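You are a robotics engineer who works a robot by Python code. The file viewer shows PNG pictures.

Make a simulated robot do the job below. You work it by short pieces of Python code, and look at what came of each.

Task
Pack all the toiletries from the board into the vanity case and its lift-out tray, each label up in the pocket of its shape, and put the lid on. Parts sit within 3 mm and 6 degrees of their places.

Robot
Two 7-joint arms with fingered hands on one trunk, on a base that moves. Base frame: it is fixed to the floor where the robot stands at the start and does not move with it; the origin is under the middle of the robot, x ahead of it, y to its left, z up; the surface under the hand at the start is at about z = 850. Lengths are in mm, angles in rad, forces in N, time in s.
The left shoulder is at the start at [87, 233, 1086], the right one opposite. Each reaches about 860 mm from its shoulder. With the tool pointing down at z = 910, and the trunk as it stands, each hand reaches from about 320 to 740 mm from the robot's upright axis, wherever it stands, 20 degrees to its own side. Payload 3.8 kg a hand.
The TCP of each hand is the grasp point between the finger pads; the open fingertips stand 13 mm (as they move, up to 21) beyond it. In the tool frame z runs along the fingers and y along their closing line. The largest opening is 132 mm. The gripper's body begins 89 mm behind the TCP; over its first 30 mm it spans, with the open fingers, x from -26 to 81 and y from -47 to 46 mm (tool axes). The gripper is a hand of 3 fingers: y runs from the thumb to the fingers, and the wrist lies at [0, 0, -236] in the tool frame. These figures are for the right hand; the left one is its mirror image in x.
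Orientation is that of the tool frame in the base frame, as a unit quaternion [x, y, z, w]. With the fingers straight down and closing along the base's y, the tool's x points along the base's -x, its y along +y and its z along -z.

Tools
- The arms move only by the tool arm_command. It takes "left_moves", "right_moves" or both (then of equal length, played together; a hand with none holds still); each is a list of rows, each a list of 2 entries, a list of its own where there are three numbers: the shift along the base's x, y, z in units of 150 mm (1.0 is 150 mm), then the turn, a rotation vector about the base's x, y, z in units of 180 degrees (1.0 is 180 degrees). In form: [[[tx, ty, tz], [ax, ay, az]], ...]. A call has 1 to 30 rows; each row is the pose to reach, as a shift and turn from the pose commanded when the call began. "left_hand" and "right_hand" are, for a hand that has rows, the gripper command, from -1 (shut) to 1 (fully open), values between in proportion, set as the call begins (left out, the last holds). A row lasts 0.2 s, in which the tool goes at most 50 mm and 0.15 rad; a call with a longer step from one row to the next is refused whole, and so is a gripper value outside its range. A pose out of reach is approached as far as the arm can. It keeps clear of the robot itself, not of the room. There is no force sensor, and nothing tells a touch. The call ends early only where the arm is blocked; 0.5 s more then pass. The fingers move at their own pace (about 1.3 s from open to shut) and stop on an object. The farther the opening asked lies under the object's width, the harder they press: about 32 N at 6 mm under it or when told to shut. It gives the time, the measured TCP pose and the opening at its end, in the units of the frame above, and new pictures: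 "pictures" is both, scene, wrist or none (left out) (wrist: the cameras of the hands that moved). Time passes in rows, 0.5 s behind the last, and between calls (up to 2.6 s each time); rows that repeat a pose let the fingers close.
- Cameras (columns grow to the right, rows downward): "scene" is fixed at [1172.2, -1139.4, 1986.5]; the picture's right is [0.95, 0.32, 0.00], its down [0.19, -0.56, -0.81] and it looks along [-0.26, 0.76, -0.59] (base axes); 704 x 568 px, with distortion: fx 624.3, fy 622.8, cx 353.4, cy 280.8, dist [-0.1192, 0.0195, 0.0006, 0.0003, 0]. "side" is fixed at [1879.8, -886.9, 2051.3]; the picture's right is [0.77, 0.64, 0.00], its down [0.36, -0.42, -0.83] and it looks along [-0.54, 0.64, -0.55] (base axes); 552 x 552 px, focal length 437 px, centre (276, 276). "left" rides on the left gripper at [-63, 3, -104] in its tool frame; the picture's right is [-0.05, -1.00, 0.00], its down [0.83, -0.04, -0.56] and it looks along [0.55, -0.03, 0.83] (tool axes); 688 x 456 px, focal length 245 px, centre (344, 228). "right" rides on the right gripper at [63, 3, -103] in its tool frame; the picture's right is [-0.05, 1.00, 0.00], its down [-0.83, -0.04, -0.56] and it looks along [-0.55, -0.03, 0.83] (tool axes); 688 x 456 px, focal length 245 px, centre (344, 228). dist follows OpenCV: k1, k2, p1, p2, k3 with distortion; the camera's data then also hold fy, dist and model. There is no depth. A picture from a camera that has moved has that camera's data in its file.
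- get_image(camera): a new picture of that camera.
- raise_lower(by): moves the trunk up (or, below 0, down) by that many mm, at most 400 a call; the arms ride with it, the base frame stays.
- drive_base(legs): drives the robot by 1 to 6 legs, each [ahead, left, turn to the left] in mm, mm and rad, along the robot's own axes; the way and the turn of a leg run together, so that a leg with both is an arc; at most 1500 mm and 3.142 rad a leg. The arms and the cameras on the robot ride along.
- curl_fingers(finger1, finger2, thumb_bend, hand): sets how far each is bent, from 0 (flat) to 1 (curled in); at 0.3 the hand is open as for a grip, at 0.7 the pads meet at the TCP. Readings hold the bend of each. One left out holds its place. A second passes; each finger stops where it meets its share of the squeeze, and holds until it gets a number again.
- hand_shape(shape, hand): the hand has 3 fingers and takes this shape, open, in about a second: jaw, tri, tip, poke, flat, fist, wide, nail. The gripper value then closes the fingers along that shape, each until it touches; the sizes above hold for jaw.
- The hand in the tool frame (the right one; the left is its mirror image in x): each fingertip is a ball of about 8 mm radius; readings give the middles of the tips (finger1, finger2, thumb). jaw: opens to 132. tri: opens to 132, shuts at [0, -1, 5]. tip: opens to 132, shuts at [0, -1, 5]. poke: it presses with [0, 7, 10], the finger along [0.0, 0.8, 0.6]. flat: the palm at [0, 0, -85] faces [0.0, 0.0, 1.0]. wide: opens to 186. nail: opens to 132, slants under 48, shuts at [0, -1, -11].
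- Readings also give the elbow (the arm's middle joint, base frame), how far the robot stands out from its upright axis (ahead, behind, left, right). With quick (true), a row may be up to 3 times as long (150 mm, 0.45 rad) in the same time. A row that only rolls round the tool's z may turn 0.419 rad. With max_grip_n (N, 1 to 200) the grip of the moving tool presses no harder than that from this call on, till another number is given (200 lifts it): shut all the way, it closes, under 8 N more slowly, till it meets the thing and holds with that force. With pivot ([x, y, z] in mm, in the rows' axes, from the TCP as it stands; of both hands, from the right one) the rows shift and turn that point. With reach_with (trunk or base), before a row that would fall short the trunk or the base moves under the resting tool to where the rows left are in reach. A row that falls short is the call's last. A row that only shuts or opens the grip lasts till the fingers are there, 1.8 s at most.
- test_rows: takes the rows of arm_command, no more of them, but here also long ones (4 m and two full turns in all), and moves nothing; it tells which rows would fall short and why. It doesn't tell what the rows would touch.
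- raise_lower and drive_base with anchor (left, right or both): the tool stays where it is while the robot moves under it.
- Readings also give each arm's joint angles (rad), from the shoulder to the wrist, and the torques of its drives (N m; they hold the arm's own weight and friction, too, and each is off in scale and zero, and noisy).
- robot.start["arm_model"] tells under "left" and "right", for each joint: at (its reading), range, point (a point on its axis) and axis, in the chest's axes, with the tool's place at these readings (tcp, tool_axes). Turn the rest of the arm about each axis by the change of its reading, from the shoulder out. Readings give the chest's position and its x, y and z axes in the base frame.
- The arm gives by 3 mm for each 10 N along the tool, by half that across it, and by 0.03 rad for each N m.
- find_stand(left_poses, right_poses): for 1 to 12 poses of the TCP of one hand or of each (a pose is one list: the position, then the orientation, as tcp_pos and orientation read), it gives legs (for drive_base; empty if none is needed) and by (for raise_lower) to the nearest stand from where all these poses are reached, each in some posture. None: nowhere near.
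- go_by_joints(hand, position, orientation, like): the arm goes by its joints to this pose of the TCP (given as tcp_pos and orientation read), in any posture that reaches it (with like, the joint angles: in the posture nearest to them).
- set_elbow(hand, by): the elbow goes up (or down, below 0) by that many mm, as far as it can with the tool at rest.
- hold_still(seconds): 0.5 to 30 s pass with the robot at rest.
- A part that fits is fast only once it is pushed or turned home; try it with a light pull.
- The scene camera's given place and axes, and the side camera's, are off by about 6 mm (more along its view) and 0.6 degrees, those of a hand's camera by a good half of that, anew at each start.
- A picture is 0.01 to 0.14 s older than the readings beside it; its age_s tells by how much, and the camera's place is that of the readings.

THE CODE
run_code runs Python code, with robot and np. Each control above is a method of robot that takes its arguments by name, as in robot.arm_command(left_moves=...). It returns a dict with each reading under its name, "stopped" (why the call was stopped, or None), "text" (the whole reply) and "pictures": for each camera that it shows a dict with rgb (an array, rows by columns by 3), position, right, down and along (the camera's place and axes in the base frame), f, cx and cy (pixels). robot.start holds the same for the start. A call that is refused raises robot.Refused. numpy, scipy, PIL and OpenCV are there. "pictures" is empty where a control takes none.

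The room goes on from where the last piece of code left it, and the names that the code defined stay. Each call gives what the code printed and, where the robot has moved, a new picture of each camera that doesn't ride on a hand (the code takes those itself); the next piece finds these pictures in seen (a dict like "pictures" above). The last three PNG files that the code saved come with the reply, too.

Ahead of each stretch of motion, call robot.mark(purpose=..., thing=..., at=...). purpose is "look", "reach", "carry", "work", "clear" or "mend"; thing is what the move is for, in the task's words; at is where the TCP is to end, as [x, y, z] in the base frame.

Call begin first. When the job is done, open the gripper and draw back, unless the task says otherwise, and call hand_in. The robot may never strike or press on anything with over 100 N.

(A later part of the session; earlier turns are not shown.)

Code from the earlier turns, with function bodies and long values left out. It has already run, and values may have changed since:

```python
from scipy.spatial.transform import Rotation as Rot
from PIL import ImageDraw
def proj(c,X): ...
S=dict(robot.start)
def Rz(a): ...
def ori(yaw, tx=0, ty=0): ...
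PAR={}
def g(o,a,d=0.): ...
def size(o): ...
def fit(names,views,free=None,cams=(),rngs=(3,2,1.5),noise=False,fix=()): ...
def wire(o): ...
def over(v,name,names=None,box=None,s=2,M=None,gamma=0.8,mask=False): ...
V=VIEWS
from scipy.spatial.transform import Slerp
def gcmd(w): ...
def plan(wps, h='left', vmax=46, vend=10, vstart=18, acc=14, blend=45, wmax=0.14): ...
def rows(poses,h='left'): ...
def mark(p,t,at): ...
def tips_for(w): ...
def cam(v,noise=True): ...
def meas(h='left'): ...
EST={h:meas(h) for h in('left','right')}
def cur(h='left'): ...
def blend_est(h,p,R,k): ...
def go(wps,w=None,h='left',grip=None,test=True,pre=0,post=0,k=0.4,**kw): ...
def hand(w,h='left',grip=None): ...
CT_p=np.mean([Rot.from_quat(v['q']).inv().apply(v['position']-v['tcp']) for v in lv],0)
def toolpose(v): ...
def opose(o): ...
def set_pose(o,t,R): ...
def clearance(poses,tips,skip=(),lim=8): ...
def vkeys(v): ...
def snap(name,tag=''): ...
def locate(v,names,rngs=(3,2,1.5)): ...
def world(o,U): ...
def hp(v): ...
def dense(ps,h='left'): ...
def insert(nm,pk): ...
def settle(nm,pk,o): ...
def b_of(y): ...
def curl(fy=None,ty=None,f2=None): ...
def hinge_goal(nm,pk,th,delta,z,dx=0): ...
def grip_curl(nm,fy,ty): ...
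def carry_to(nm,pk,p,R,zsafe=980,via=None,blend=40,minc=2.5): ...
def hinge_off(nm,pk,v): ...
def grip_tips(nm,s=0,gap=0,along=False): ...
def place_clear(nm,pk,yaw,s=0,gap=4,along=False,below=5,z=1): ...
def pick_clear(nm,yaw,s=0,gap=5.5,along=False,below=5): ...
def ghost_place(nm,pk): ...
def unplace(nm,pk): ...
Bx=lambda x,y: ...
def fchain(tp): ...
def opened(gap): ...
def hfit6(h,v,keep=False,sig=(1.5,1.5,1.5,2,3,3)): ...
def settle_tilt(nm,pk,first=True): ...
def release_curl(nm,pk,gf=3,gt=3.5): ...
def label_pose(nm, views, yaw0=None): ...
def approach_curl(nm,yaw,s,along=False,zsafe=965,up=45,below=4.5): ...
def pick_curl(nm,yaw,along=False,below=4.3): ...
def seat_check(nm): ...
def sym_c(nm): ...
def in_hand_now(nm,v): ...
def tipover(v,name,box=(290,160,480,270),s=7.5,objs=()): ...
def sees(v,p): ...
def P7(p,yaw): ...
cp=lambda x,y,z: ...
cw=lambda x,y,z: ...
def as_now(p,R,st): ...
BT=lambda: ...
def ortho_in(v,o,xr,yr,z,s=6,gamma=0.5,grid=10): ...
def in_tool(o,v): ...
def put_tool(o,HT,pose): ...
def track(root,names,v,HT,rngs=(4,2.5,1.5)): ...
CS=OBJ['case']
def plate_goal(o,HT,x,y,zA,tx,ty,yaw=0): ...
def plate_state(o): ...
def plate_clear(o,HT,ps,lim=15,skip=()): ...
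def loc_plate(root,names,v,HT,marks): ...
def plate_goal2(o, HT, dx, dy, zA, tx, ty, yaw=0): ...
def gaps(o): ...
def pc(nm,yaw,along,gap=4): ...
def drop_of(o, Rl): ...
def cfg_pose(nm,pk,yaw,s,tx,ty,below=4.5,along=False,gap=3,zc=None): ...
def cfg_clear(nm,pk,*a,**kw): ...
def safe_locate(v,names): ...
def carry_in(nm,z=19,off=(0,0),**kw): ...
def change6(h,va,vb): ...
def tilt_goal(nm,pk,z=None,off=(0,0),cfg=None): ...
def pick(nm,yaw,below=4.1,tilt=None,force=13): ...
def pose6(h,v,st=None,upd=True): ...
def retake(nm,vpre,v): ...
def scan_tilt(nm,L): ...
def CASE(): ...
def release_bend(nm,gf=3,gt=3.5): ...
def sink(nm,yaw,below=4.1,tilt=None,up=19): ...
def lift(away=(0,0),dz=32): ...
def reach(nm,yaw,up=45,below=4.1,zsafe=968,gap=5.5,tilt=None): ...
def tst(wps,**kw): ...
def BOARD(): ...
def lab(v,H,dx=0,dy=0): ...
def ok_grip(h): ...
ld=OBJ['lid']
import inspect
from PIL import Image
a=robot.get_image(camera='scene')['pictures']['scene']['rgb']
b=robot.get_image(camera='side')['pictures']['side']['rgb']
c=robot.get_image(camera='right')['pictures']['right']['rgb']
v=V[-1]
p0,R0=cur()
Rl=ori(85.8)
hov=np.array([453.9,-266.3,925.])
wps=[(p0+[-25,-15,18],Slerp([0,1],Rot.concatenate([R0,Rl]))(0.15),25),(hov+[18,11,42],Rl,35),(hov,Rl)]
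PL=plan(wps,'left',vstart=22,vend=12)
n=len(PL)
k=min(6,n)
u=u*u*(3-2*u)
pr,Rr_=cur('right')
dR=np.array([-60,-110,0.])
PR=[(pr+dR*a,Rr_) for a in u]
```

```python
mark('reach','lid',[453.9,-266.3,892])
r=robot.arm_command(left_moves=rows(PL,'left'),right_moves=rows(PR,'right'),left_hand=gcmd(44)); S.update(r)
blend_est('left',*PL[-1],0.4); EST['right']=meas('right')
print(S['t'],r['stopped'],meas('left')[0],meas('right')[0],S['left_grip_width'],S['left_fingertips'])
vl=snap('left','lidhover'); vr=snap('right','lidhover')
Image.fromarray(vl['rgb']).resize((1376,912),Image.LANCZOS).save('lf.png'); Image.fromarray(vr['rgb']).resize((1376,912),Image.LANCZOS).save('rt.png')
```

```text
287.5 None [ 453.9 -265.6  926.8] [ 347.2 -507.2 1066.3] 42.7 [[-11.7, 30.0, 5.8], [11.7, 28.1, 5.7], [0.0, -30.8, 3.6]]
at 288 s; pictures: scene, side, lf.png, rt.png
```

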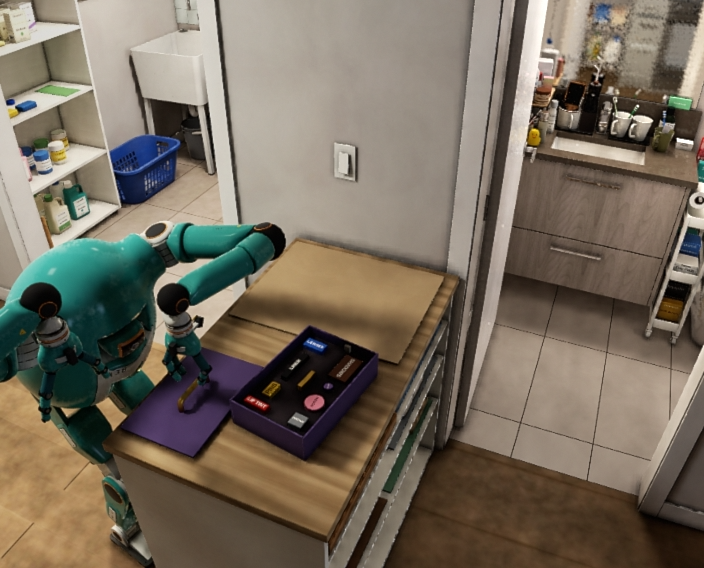

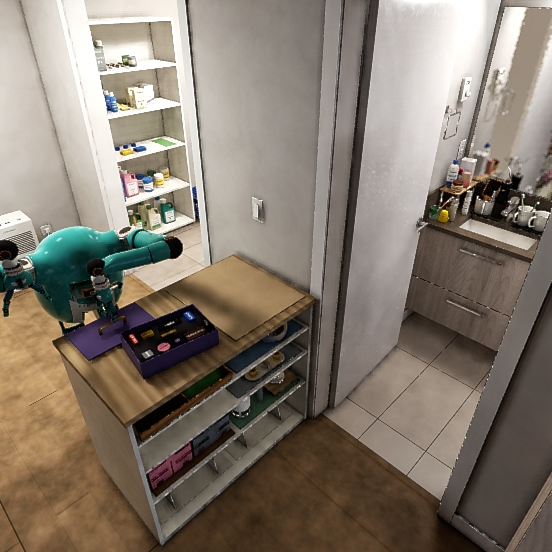

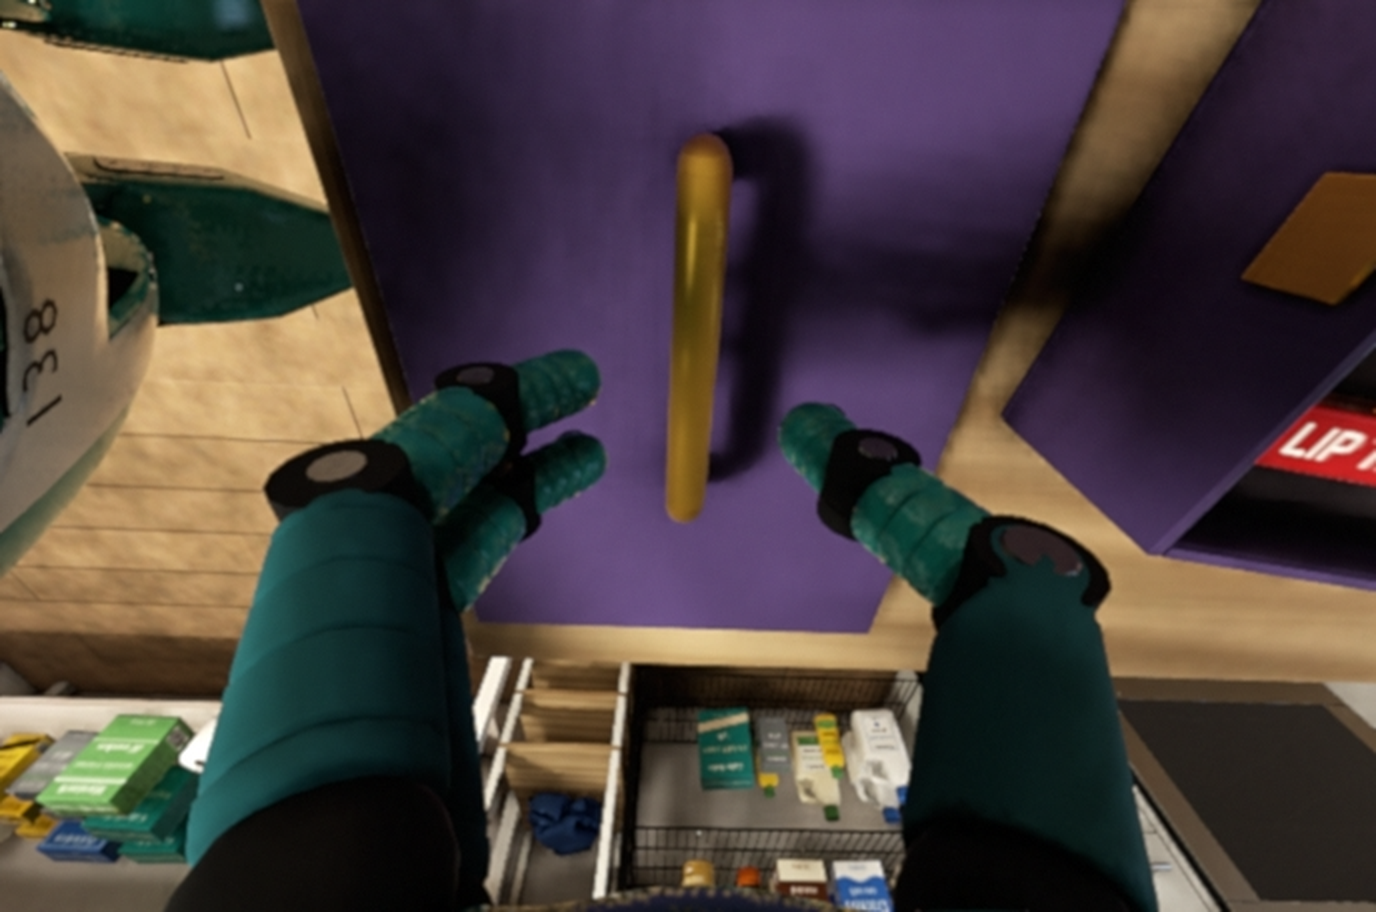

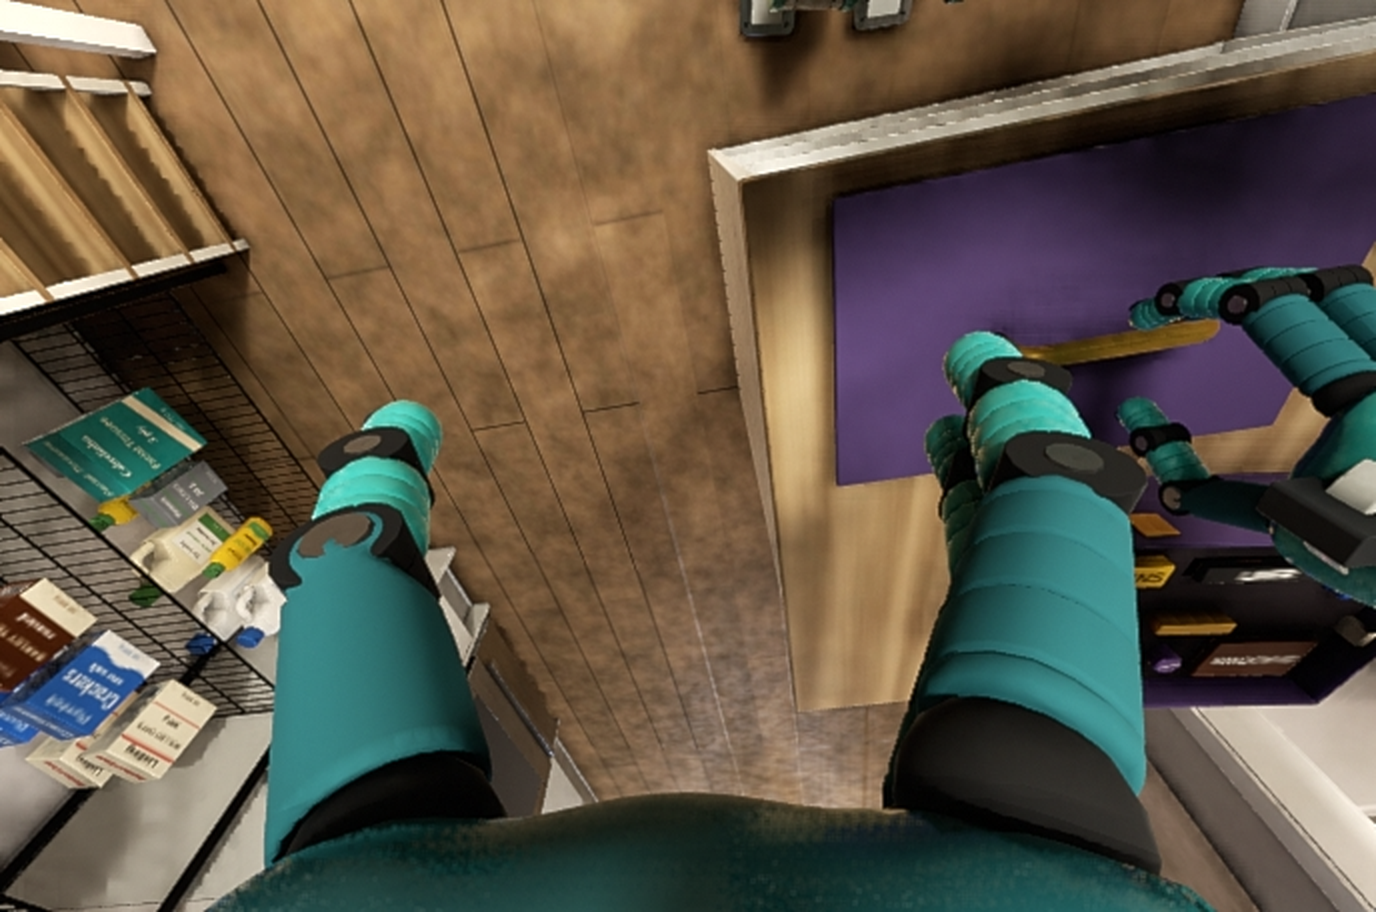

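```python
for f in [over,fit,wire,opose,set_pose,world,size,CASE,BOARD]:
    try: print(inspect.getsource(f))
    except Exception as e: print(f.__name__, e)
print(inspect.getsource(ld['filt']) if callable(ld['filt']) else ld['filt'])
print(CASE(),BOARD())
```

```text
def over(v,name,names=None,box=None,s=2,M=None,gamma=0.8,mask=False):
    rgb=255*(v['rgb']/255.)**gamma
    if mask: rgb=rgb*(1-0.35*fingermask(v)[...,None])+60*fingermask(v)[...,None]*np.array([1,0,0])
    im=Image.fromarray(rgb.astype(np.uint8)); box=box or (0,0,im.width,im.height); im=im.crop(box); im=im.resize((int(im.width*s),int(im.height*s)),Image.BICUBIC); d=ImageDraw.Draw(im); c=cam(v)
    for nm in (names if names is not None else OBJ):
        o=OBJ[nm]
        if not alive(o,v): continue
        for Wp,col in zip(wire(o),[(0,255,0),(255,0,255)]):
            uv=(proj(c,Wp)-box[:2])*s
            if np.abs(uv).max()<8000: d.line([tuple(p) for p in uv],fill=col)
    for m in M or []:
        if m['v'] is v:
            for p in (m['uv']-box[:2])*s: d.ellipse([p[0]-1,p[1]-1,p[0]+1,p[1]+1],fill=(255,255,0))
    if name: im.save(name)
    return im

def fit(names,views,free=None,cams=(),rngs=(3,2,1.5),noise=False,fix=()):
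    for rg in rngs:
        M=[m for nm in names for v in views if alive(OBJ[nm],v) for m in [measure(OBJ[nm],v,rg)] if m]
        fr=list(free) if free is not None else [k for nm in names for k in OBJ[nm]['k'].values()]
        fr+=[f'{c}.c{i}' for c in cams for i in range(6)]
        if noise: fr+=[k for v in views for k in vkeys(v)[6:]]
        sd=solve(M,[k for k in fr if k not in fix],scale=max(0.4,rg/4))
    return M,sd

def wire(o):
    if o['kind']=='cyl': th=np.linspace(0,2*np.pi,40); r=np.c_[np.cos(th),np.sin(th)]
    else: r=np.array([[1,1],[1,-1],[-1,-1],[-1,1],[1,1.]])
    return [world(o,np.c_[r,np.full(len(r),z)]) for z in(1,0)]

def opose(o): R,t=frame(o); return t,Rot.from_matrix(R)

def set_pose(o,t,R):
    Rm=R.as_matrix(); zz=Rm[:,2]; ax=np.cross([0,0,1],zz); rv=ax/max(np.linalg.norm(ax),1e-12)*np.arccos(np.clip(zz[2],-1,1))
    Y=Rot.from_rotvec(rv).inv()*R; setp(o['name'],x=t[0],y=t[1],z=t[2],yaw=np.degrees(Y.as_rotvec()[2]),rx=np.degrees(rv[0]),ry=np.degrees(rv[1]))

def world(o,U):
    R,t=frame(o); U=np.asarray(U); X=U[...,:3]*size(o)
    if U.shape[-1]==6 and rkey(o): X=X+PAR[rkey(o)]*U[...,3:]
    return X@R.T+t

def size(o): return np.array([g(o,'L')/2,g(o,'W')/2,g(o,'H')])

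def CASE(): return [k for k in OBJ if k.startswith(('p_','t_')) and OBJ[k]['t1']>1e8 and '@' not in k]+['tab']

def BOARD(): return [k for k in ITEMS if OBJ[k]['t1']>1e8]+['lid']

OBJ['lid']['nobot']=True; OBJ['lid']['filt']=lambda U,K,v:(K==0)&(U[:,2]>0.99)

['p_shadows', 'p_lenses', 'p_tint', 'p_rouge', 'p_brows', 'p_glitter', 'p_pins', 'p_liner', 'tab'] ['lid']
at 288 s; pictures: none, as the robot has not moved
```

```python
M=locate(vl,['lid'],rngs=(4,3,2,1.5))
def drawbar(v,im,s,zb=30.5,rb=7,hl=52,box=(0,0)):
    d=ImageDraw.Draw(im); c=cam(v); t,R=opose(ld); H=g(ld,'H')
    th=np.linspace(0,2*np.pi,30)
    for y in np.linspace(-hl,hl,5):
        X=R.apply(np.c_[rb*np.cos(th),0*th+y,H+zb+rb*np.sin(th)])+t
        d.line([tuple(p) for p in (proj(c,X)-box[:2])*s],fill=(0,255,255))
    return im
im=over(vl,None,['lid','case','rim'],s=2,M=M); drawbar(vl,im,2,box=np.zeros(2)); im.save('ov.png')
print(toolpose(vl)[0], [g(ld,a) for a in ['x','y','z','yaw','L','W','H']])
```

```text
view 170 n 310 mad 0.17 corr [-0.27 -0.48 -0.61 -0.03 -0.07 -0.1 ] vs reading [-1.3 -1.3 -1.1]
[ 452.55800223 -266.88057084  925.68336766] [np.float64(453.85111105075623), np.float64(-266.26096560951925), np.float64(854.9555056200104), np.float64(-4.190780490981189), 209.76316896460975, 319.7104670114416, 4.0]
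at 288 s; pictures: ov.png
```

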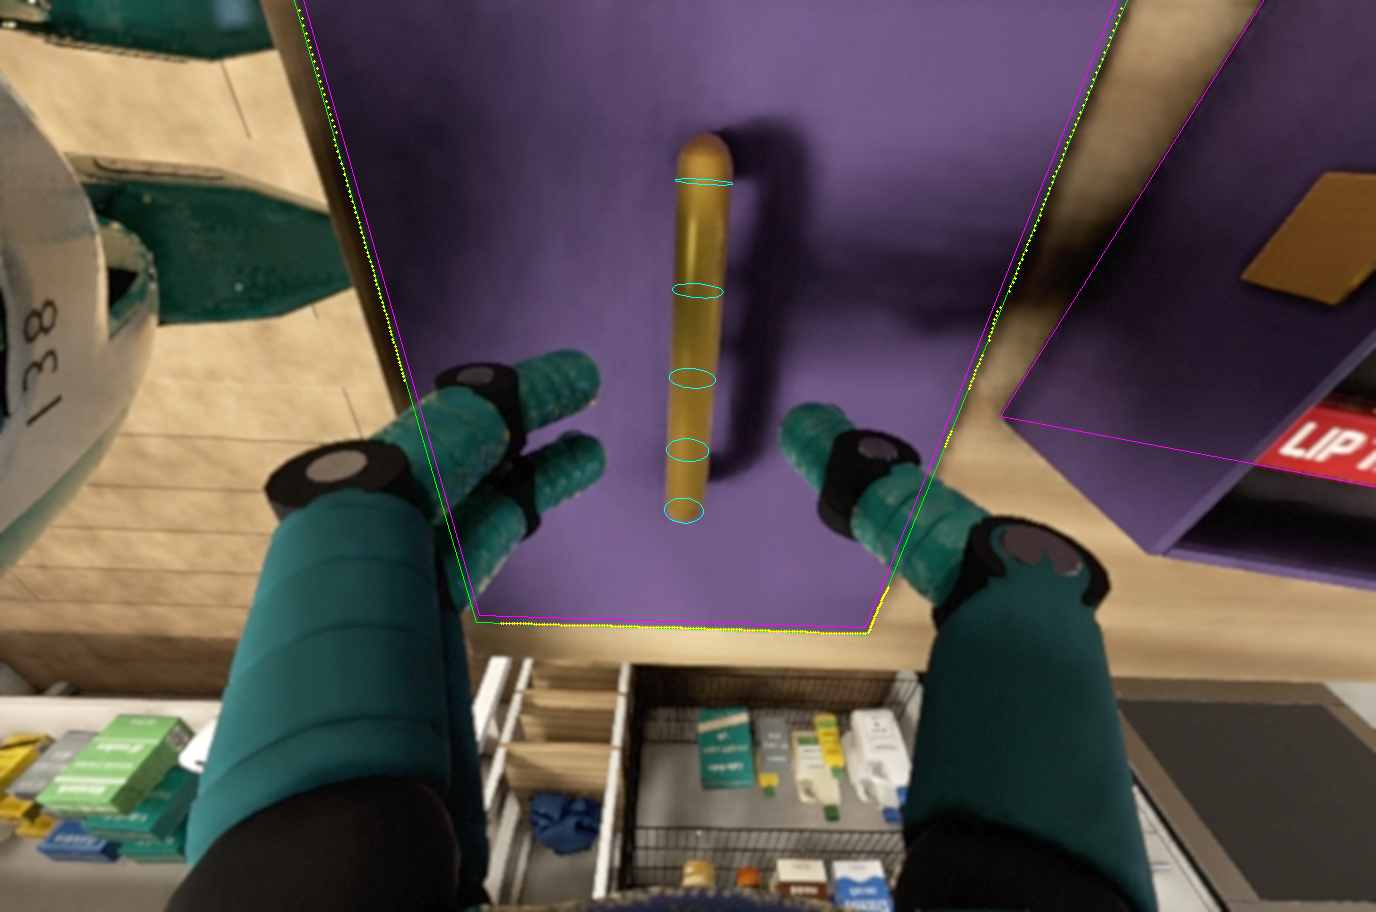

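```python
t,R=opose(ld); bar=R.apply([0,0,g(ld,'H')+30.5])+t
Rg=ori(90+g(ld,'yaw')); pg=bar-Rg.apply([0,-0.6,3.2])
print(bar,pg)
mark('reach','lid',pg)
go([(pg,Rg)],w=34,vstart=14,vend=7,grip=30)
v=snap('left','lidpre'); M=locate(v,['lid'],rngs=(3,2,1.5)); pt,Rt=toolpose(v); print('bar in tool',Rt.inv().apply(bar-pt).round(1), np.degrees((Rt*Rg.inv()).as_rotvec()).round(2))
im=over(v,None,['lid'],s=2,M=M); drawbar(v,im,2,box=np.zeros(2)); im.save('ov.png')
```

```text
[ 453.85111105 -266.26096561  889.45550562] [ 453.2527153  -266.21711898  892.65550562]
t=288.6 rows=3 tcp=[ 454.7 -263.4  893.7] err=[1.4 2.8 1. ] rot=[-0.16  0.01  0.54] w=32.5 tips=[[-12.2, 23.9, 6.5], [12.7, 23.9, 4.9], [1.0, -25.1, 4.7]] stop=None
view 172 n 339 mad 0.14 corr [-0.62 -0.33 -0.45  0.02 -0.03 -0.1 ] vs reading [-0.8 -1.1 -0.5]
bar in tool [ 1.7 -0.1  3.7] [-0.19 -0.23  0.38]
at 289 s; pictures: scene, side, ov.png
```

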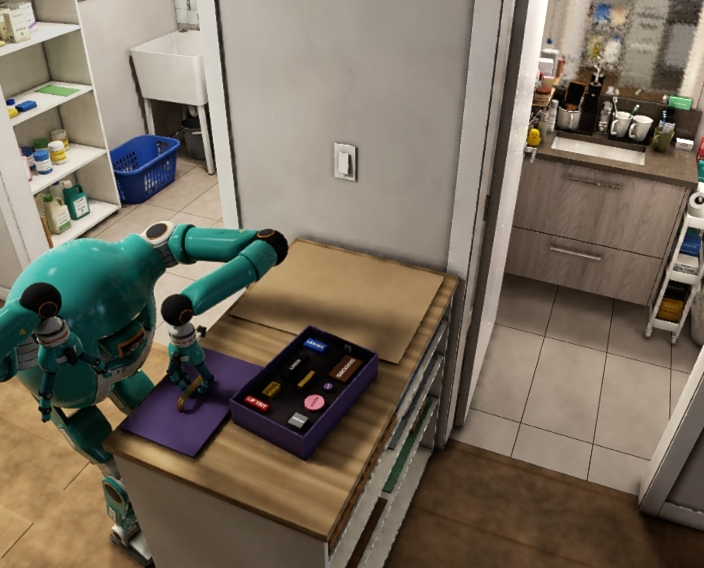

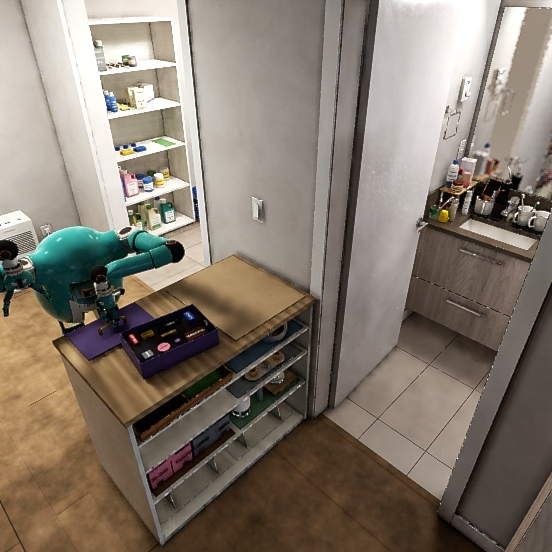

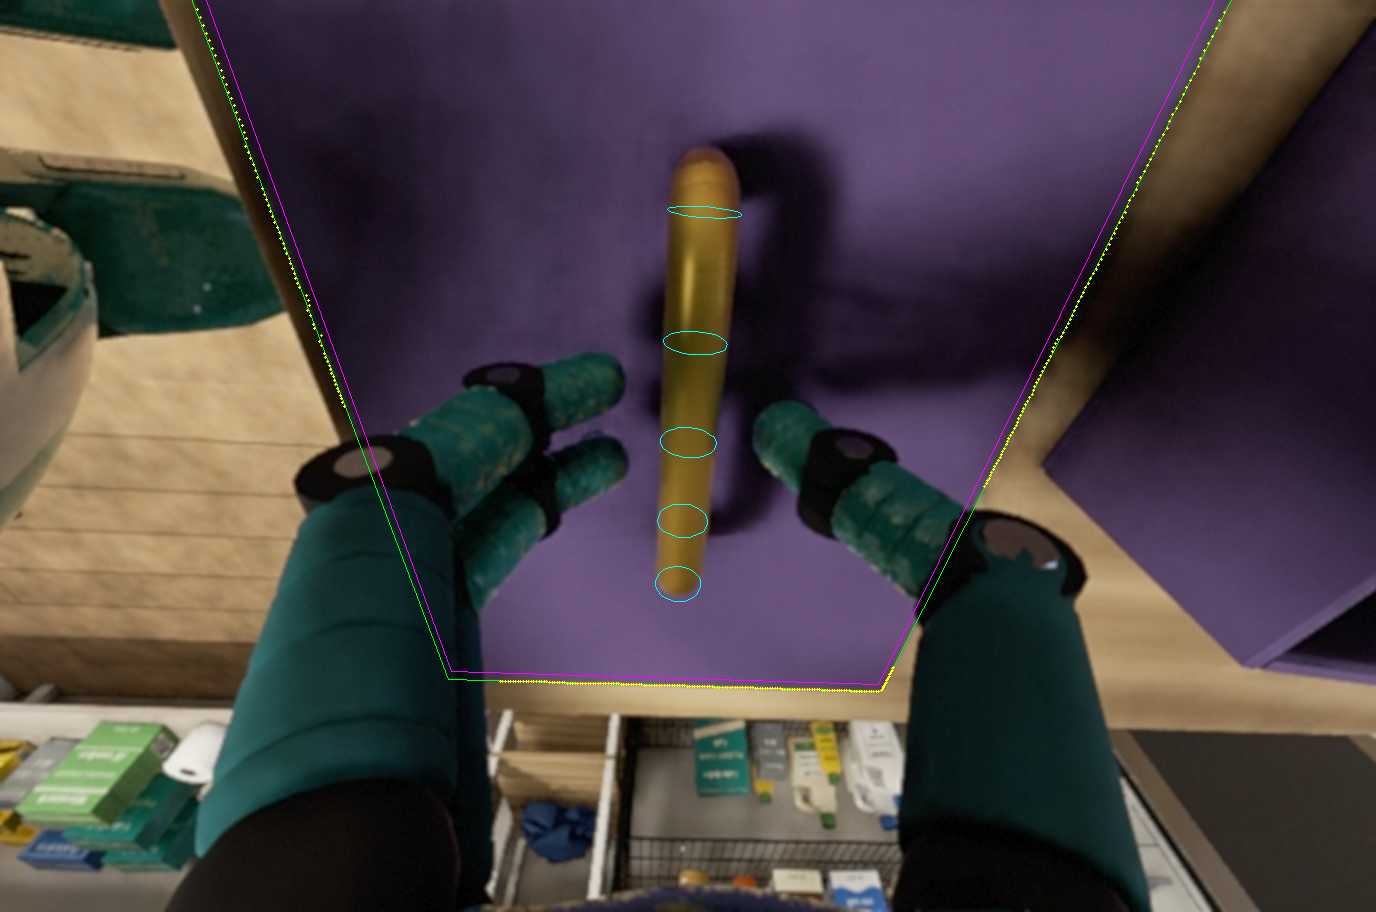

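```python
from scipy.optimize import least_squares
from scipy.ndimage import map_coordinates
def gold(v):
    a=v['rgb'].astype(float); return (a[...,0]+a[...,1])/2-a[...,2]*0.95
def barfit(vs):
    obs=[]
    t,R=opose(ld); H=g(ld,'H')
    for v in vs:
        G=gold(v); c=cam(v); C=np.asarray(toolpose(v)[0])+toolpose(v)[1].apply(CT_p) if v['name']=='left' else np.asarray(v['position'])
        for y in np.linspace(-40,40,21):
            P=R.apply([0,y,H+30.5])+t; d=P-C; ax=R.apply([0,1,0]); n=np.cross(ax,d); n/=np.linalg.norm(n)
            s=np.linspace(-11,11,111); uv=proj(c,P+s[:,None]*n); pr=map_coordinates(G,[uv[:,1],uv[:,0]],order=1)
            gr=np.gradient(pr); a=s[np.argmax(gr[:55])]; b=s[55+np.argmin(gr[55:])]
            obs.append((v['id'],y,a,b))
    return np.array(obs)
O=barfit([vl,v])
for i in np.unique(O[:,0]):
    q=O[O[:,0]==i]; print(i,'width',np.median(q[:,3]-q[:,2]).round(2),'mid',np.median((q[:,3]+q[:,2])/2).round(2))
rv=[w for w in V if w['name']=='right']; print([(w['id'],w.get('tag'),np.round(w['position'])) for w in rv][-6:])
```

```text
170.0 width 13.6 mid 0.2
172.0 width 13.4 mid 0.1
[(3, 'start', array([ 281., -135., 1172.])), (5, 'drive', array([ 387., -382., 1172.])), (86, 'lid', array([ 387., -382., 1172.])), (95, 'over tray', array([ 344., -381., 1170.])), (97, 'dip tray', array([ 344., -381., 1170.])), (171, 'lidhover', array([ 285., -491., 1170.]))]
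at 289 s; pictures: none, as the robot has not moved
```

```python
for w in [V[86],V[171]]:
    M=locate(w,['lid'],rngs=(4,3,2,1.5)) if False else fit(['lid'],[w],free=vkeys(w)[6:],rngs=(4,3,2,1.5))[0]
    G=gold(w); c=cam(w); t,R=opose(ld); H=g(ld,'H'); C=np.asarray(w['position']); out=[]
    for y in np.linspace(-35,35,15):
        P=R.apply([0,y,H+30.5])+t; d=P-C; ax=R.apply([0,1,0]); n=np.cross(ax,d); n/=np.linalg.norm(n); n*=np.sign(n[2])
        s=np.linspace(-13,13,131); uv=proj(c,P+s[:,None]*n); pr=map_coordinates(G,[uv[:,1],uv[:,0]],order=1)
        gr=np.gradient(pr); out.append((s[np.argmax(gr[:65])],s[65+np.argmin(gr[65:])],n[2]))
    out=np.array(out); print(w['id'],np.median(out,0).round(2),'dz',(np.median(out[:,:2].mean(1))/out[0,2]).round(2))
im=over(V[86],None,['lid'],s=2); drawbar(V[86],im,2,box=np.zeros(2)); im.crop((600,0,1376,600)).resize((1552,1200),Image.BICUBIC).save('ov.png')
```

```text
86 [-7.2  6.6  0.2] dz -1.49
171 [-6.8   6.8   0.48] dz 0.21
at 289 s; pictures: ov.png
```

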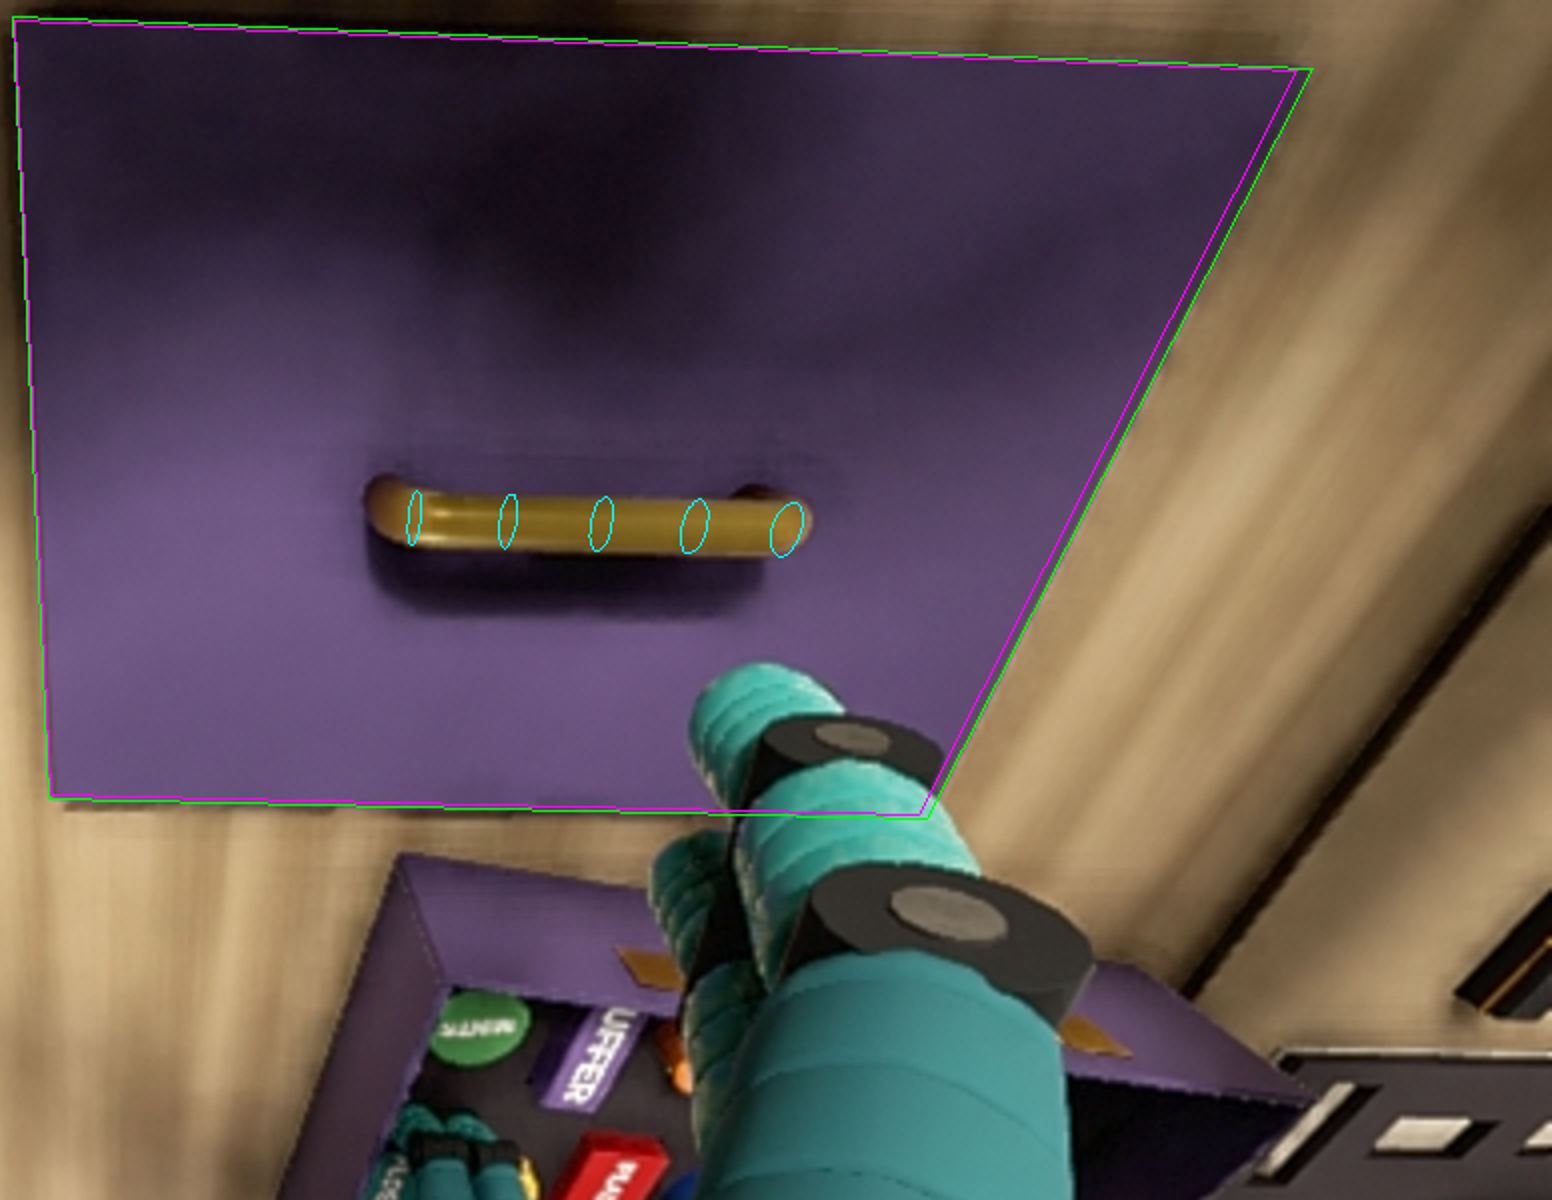

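```python
hand(0,grip=30)
v=snap('left','lidgrip')
for a in('rx','ry'):
    if a not in ld['k']: PAR['lid.'+a]=0.; ld['k'][a]='lid.'+a
LID0=opose(ld)
# the view is located on the case (still), the lid then on its own
M=locate(v,['lid'],rngs=(4,3,2,1.5)); HT=in_tool(ld,v)
pt,Rt=toolpose(v); print('bar in tool',Rt.inv().apply(bar-pt).round(1),np.degrees((Rt*Rg.inv()).as_rotvec()).round(2))
im=over(v,None,['lid','case'],s=2,M=M); im.save('ov.png')
```

```text
t=291.0 tcp=[454.7, -263.5, 893.9] w=9.2 tips=[[-12.5, 10.9, 4.9], [12.4, 12.0, 4.8], [-0.1, -12.5, 3.5]] bend=[0.68, 0.68, 0.67] stop=None
view 173 n 306 mad 0.2 corr [-1.72 -0.38 -1.97  0.04  0.42  0.12] vs reading [-1.9 -1.1 -2. ]
bar in tool [ 1.6 -1.2  2.5] [-0.16  0.29  0.59]
at 291 s; pictures: scene, side, ov.png
```

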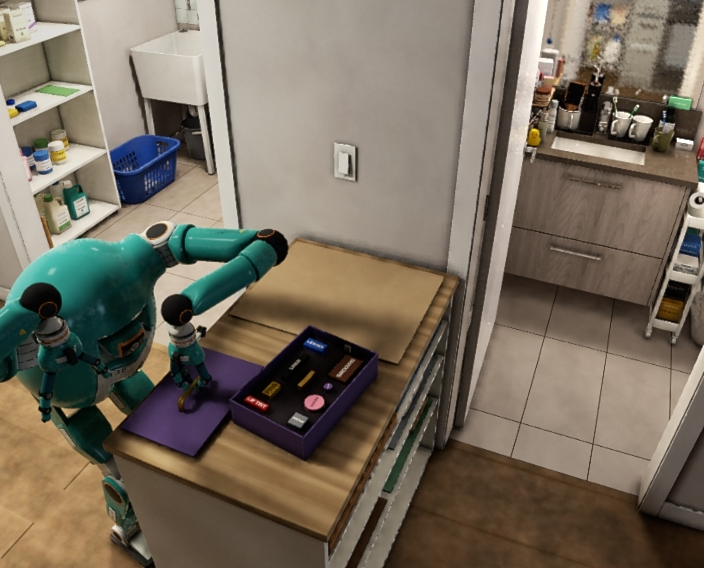

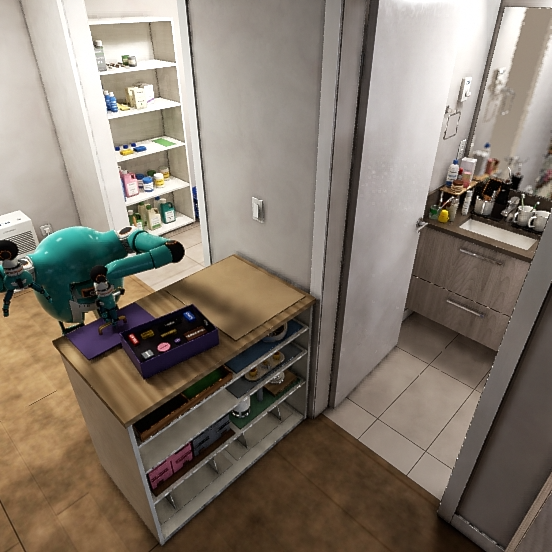

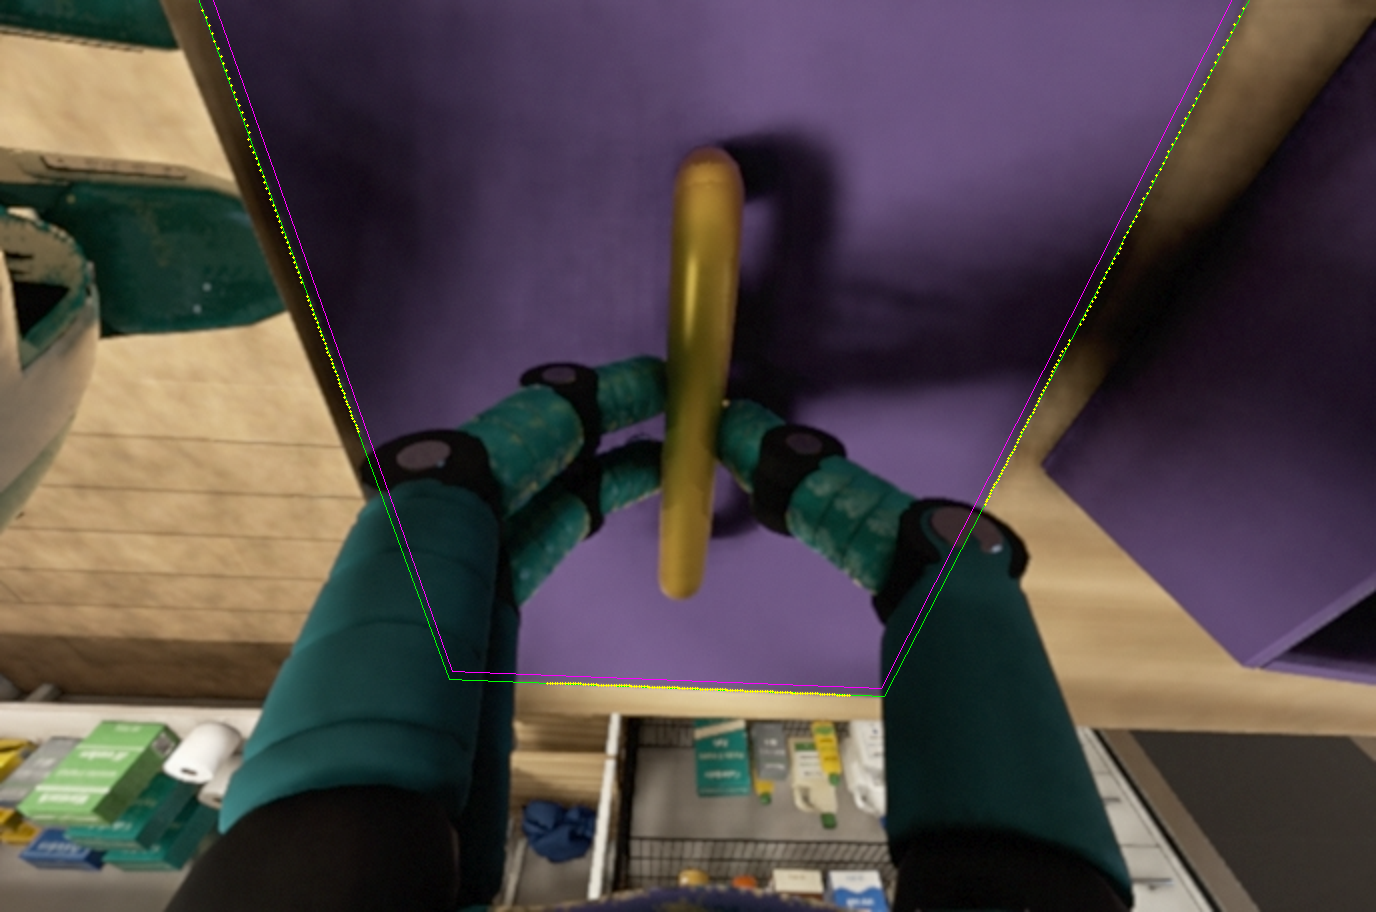

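```python
EST['left']=toolpose(V[172])
print({k:S[k] for k in S if 'chest' in k or 'stand' in k or 'base' in k or 'out' in k})
# triangulate the belly / chest outline from scene and side pictures
vs=snap('scene','pre lid'); vd=snap('side','pre lid')
def showpts(v,X,box,s,name):
    im=Image.fromarray(v['rgb']).crop(box); im=im.resize((im.width*s,im.height*s),Image.BICUBIC); d=ImageDraw.Draw(im)
    for Wp,col in X: d.line([tuple(p) for p in (proj(cam(v),Wp)-box[:2])*s],fill=col)
    im.save(name)
t,R=opose(ld); up=Rz(-8.4).apply(wire(ld)[0]-t)+t+[0,0,105]
X=[(wire(ld)[0],(0,255,0)),(up,(255,255,0))]
showpts(vs,X,np.array([0,200,400,500]),3,'a.png'); showpts(vd,X,np.array([0,200,260,400]),5,'b.png')
```

```text
{'stands out': [464.0, 280.0, 355.0, 581.0], 'chest position': [136.9, -202.3, 1073.7], 'chest axes': [[0.8758, -0.172, -0.4511], [0.1927, 0.9813, 0.0], [0.4426, -0.0869, 0.8925]], "left joints allow a turn about the tool's z of": [4.887, -1.047], 'left hand out of reach, approached as far as the arm can': 'row 4 (row 4: joint 2, 4 at its end (1 is at the shoulder); short by 6.0 mm and 0.0 rad)', "right joints allow a turn about the tool's z of": [3.316, -2.793]}
at 291 s; pictures: a.png, b.png
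```

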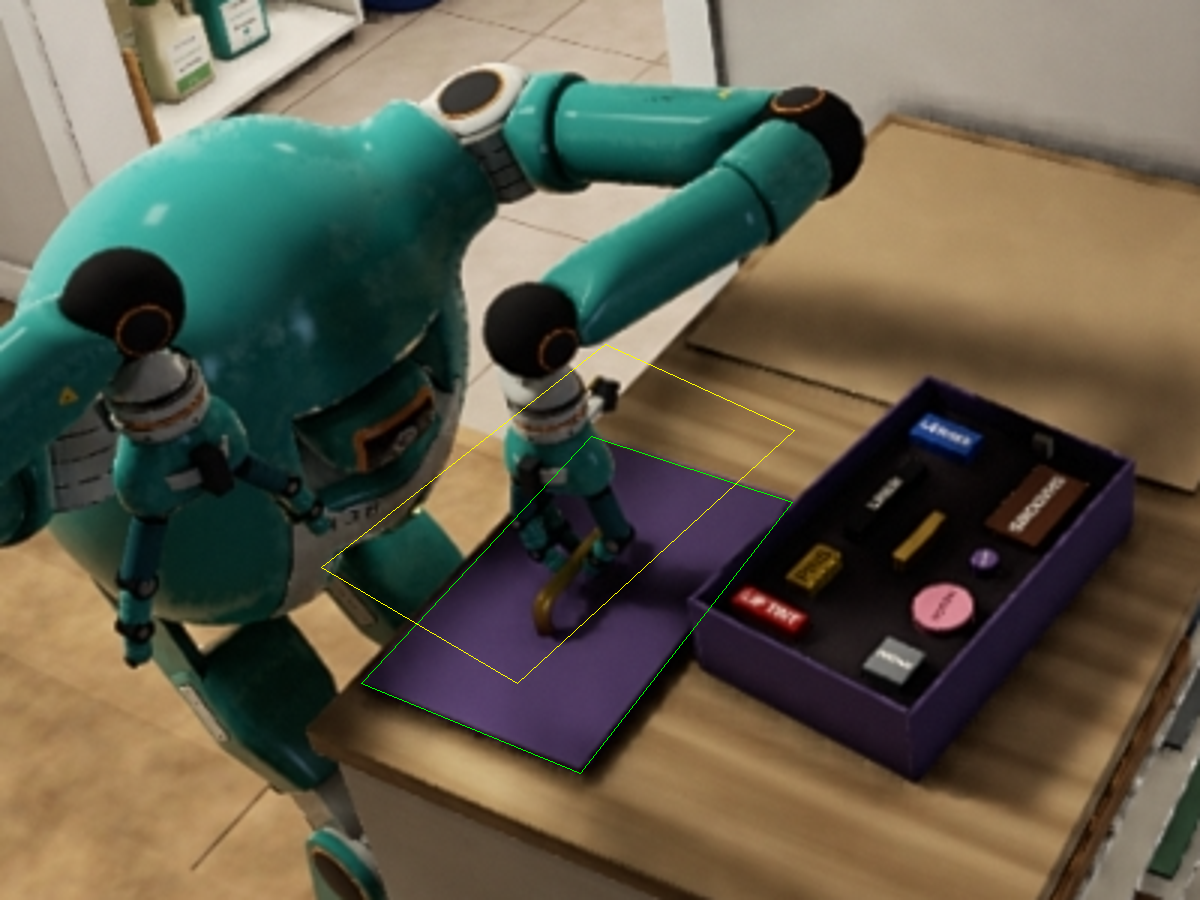

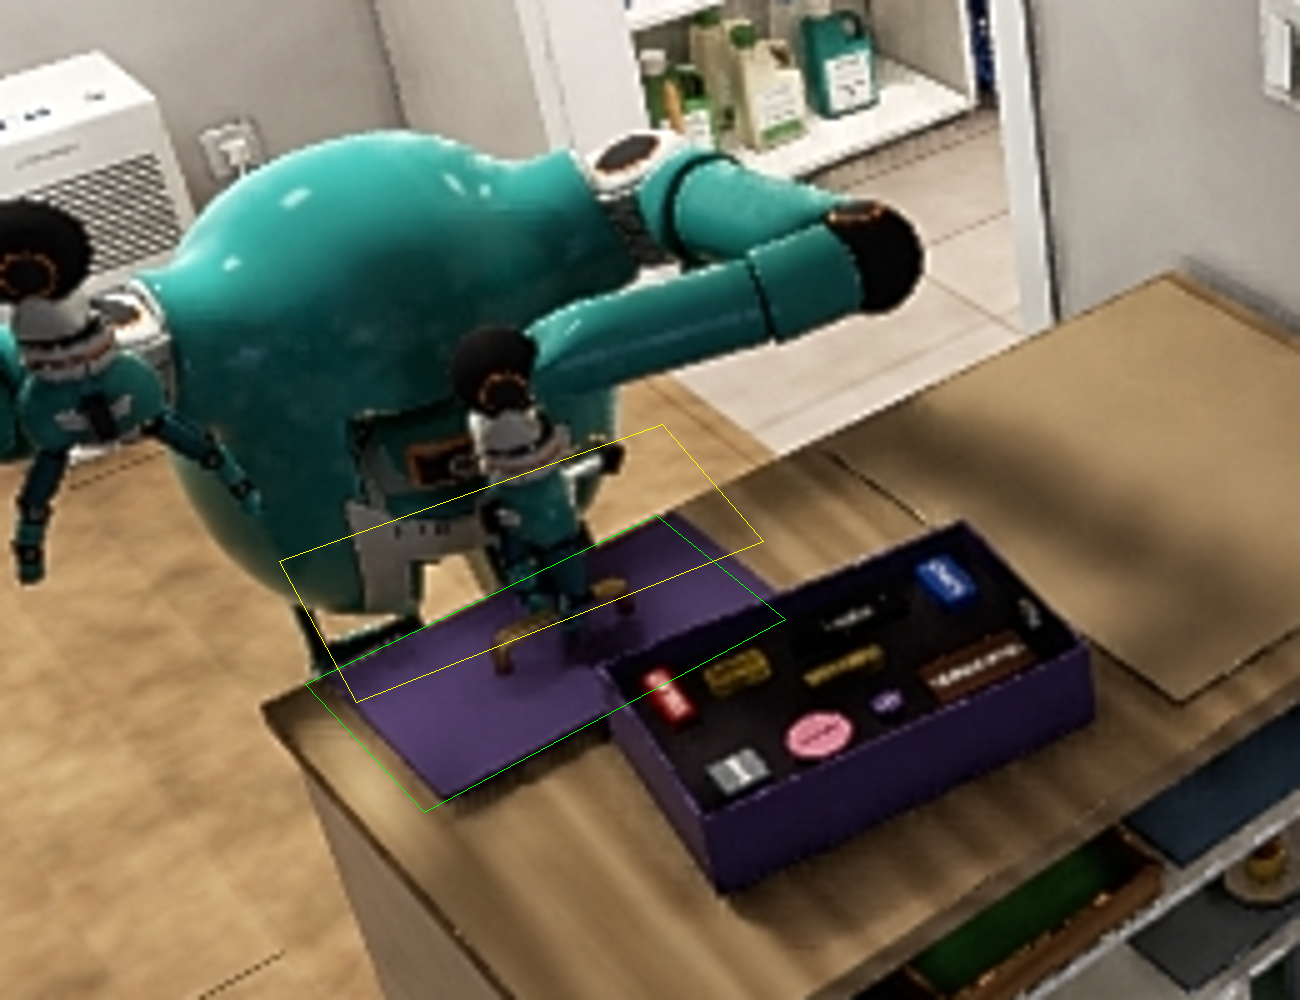

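```python
def tri(obs,x0=(280,-230,950)):
    f=lambda X: np.concatenate([proj(cam(v),np.array([X]))[0]-np.array(u) for v,u in obs])
    r=least_squares(f,x0); return r.x.round(0),r.fun.round(1)
sc=lambda u:(u[0]/3,u[1]/3+200)
# side picture offset from the lid corner
off=proj(cam(vd),wire(ld)[0][1:2])[0]-np.array([443/5,797/5+200]); print(off)
sd=lambda u:np.array([u[0]/5,u[1]/5+200])+off
print('138',tri([(V[170],(21,182)),(V[169],(35,316)),(vs,sc((345,515)))]))
print('138 b',tri([(vd,sd((420,530))),(vs,sc((345,515)))]))
print('badge',tri([(vd,sd((412,465))),(vs,sc((360,452)))]))
print('opening corner',tri([(vd,sd((352,420))),(vs,sc((297,415)))]))
```

```text
[-3.73761217  3.07571191]
138 (array([ 230., -267.,  869.]), array([-1.9,  3. ,  1.8, -4.5,  4.5,  0.2]))
138 b (array([ 205., -260.,  852.]), array([ 0.3, -1.6,  0.1,  1. ]))
badge (array([ 255., -270.,  950.]), array([ 0.2, -1.3,  0. ,  0.8]))
opening corner (array([ 222., -292.,  999.]), array([ 0.3, -2.1,  0.1,  1.2]))
at 291 s; pictures: none, as the robot has not moved
```

```python
p0,R0=cur(); R1=Rz(g(CS,'yaw')-g(ld,'yaw')-0.2)*R0
wps=[(p0+[0,0,18],R0,8),(p0+[0,0,108],R1)]
PL=plan(wps,vstart=8,vend=14,acc=10,vmax=32); print(len(PL),plate_clear(ld,HT,dense(PL)[3:],lim=30))
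goal=world(CS,[0,0,1])+[0,0,4+30.5+2.5]
mark('carry','lid',goal)
go(wps,vstart=8,vend=14,acc=10,vmax=32)
v=snap('left','lidup'); HT,M=track('lid',['lid'],v,HT,rngs=(8,5,3,2,1.5))
plate_state(ld)
over(v,'ov.png',['lid','case','rim'],s=2,M=M);
```

```text
7 {'w1': 23.2, 'w3': 23.2, 'tray': 29.8, 'wl1': 28.7}
t=293.4 rows=7 tcp=[ 455.9 -263.   999.6] err=[ 2.   1.5 -1.6] rot=[0.01 0.47 0.12] w=9.2 tips=[[-11.9, 12.7, 4.4], [12.4, 12.0, 4.8], [-0.1, -12.5, 3.5]] stop=None
in grip: shift [ 0.26 -2.28  0.14] turn [ 0.63 -1.32  0.54] n 304 mad 0.32
centre [-235.23 -151.92] tilt/yaw [ 0.69 -1.41  0.12] corners over rim [35.5 30.3 39.3 34.1]
at 293 s; pictures: scene, side, ov.png
```

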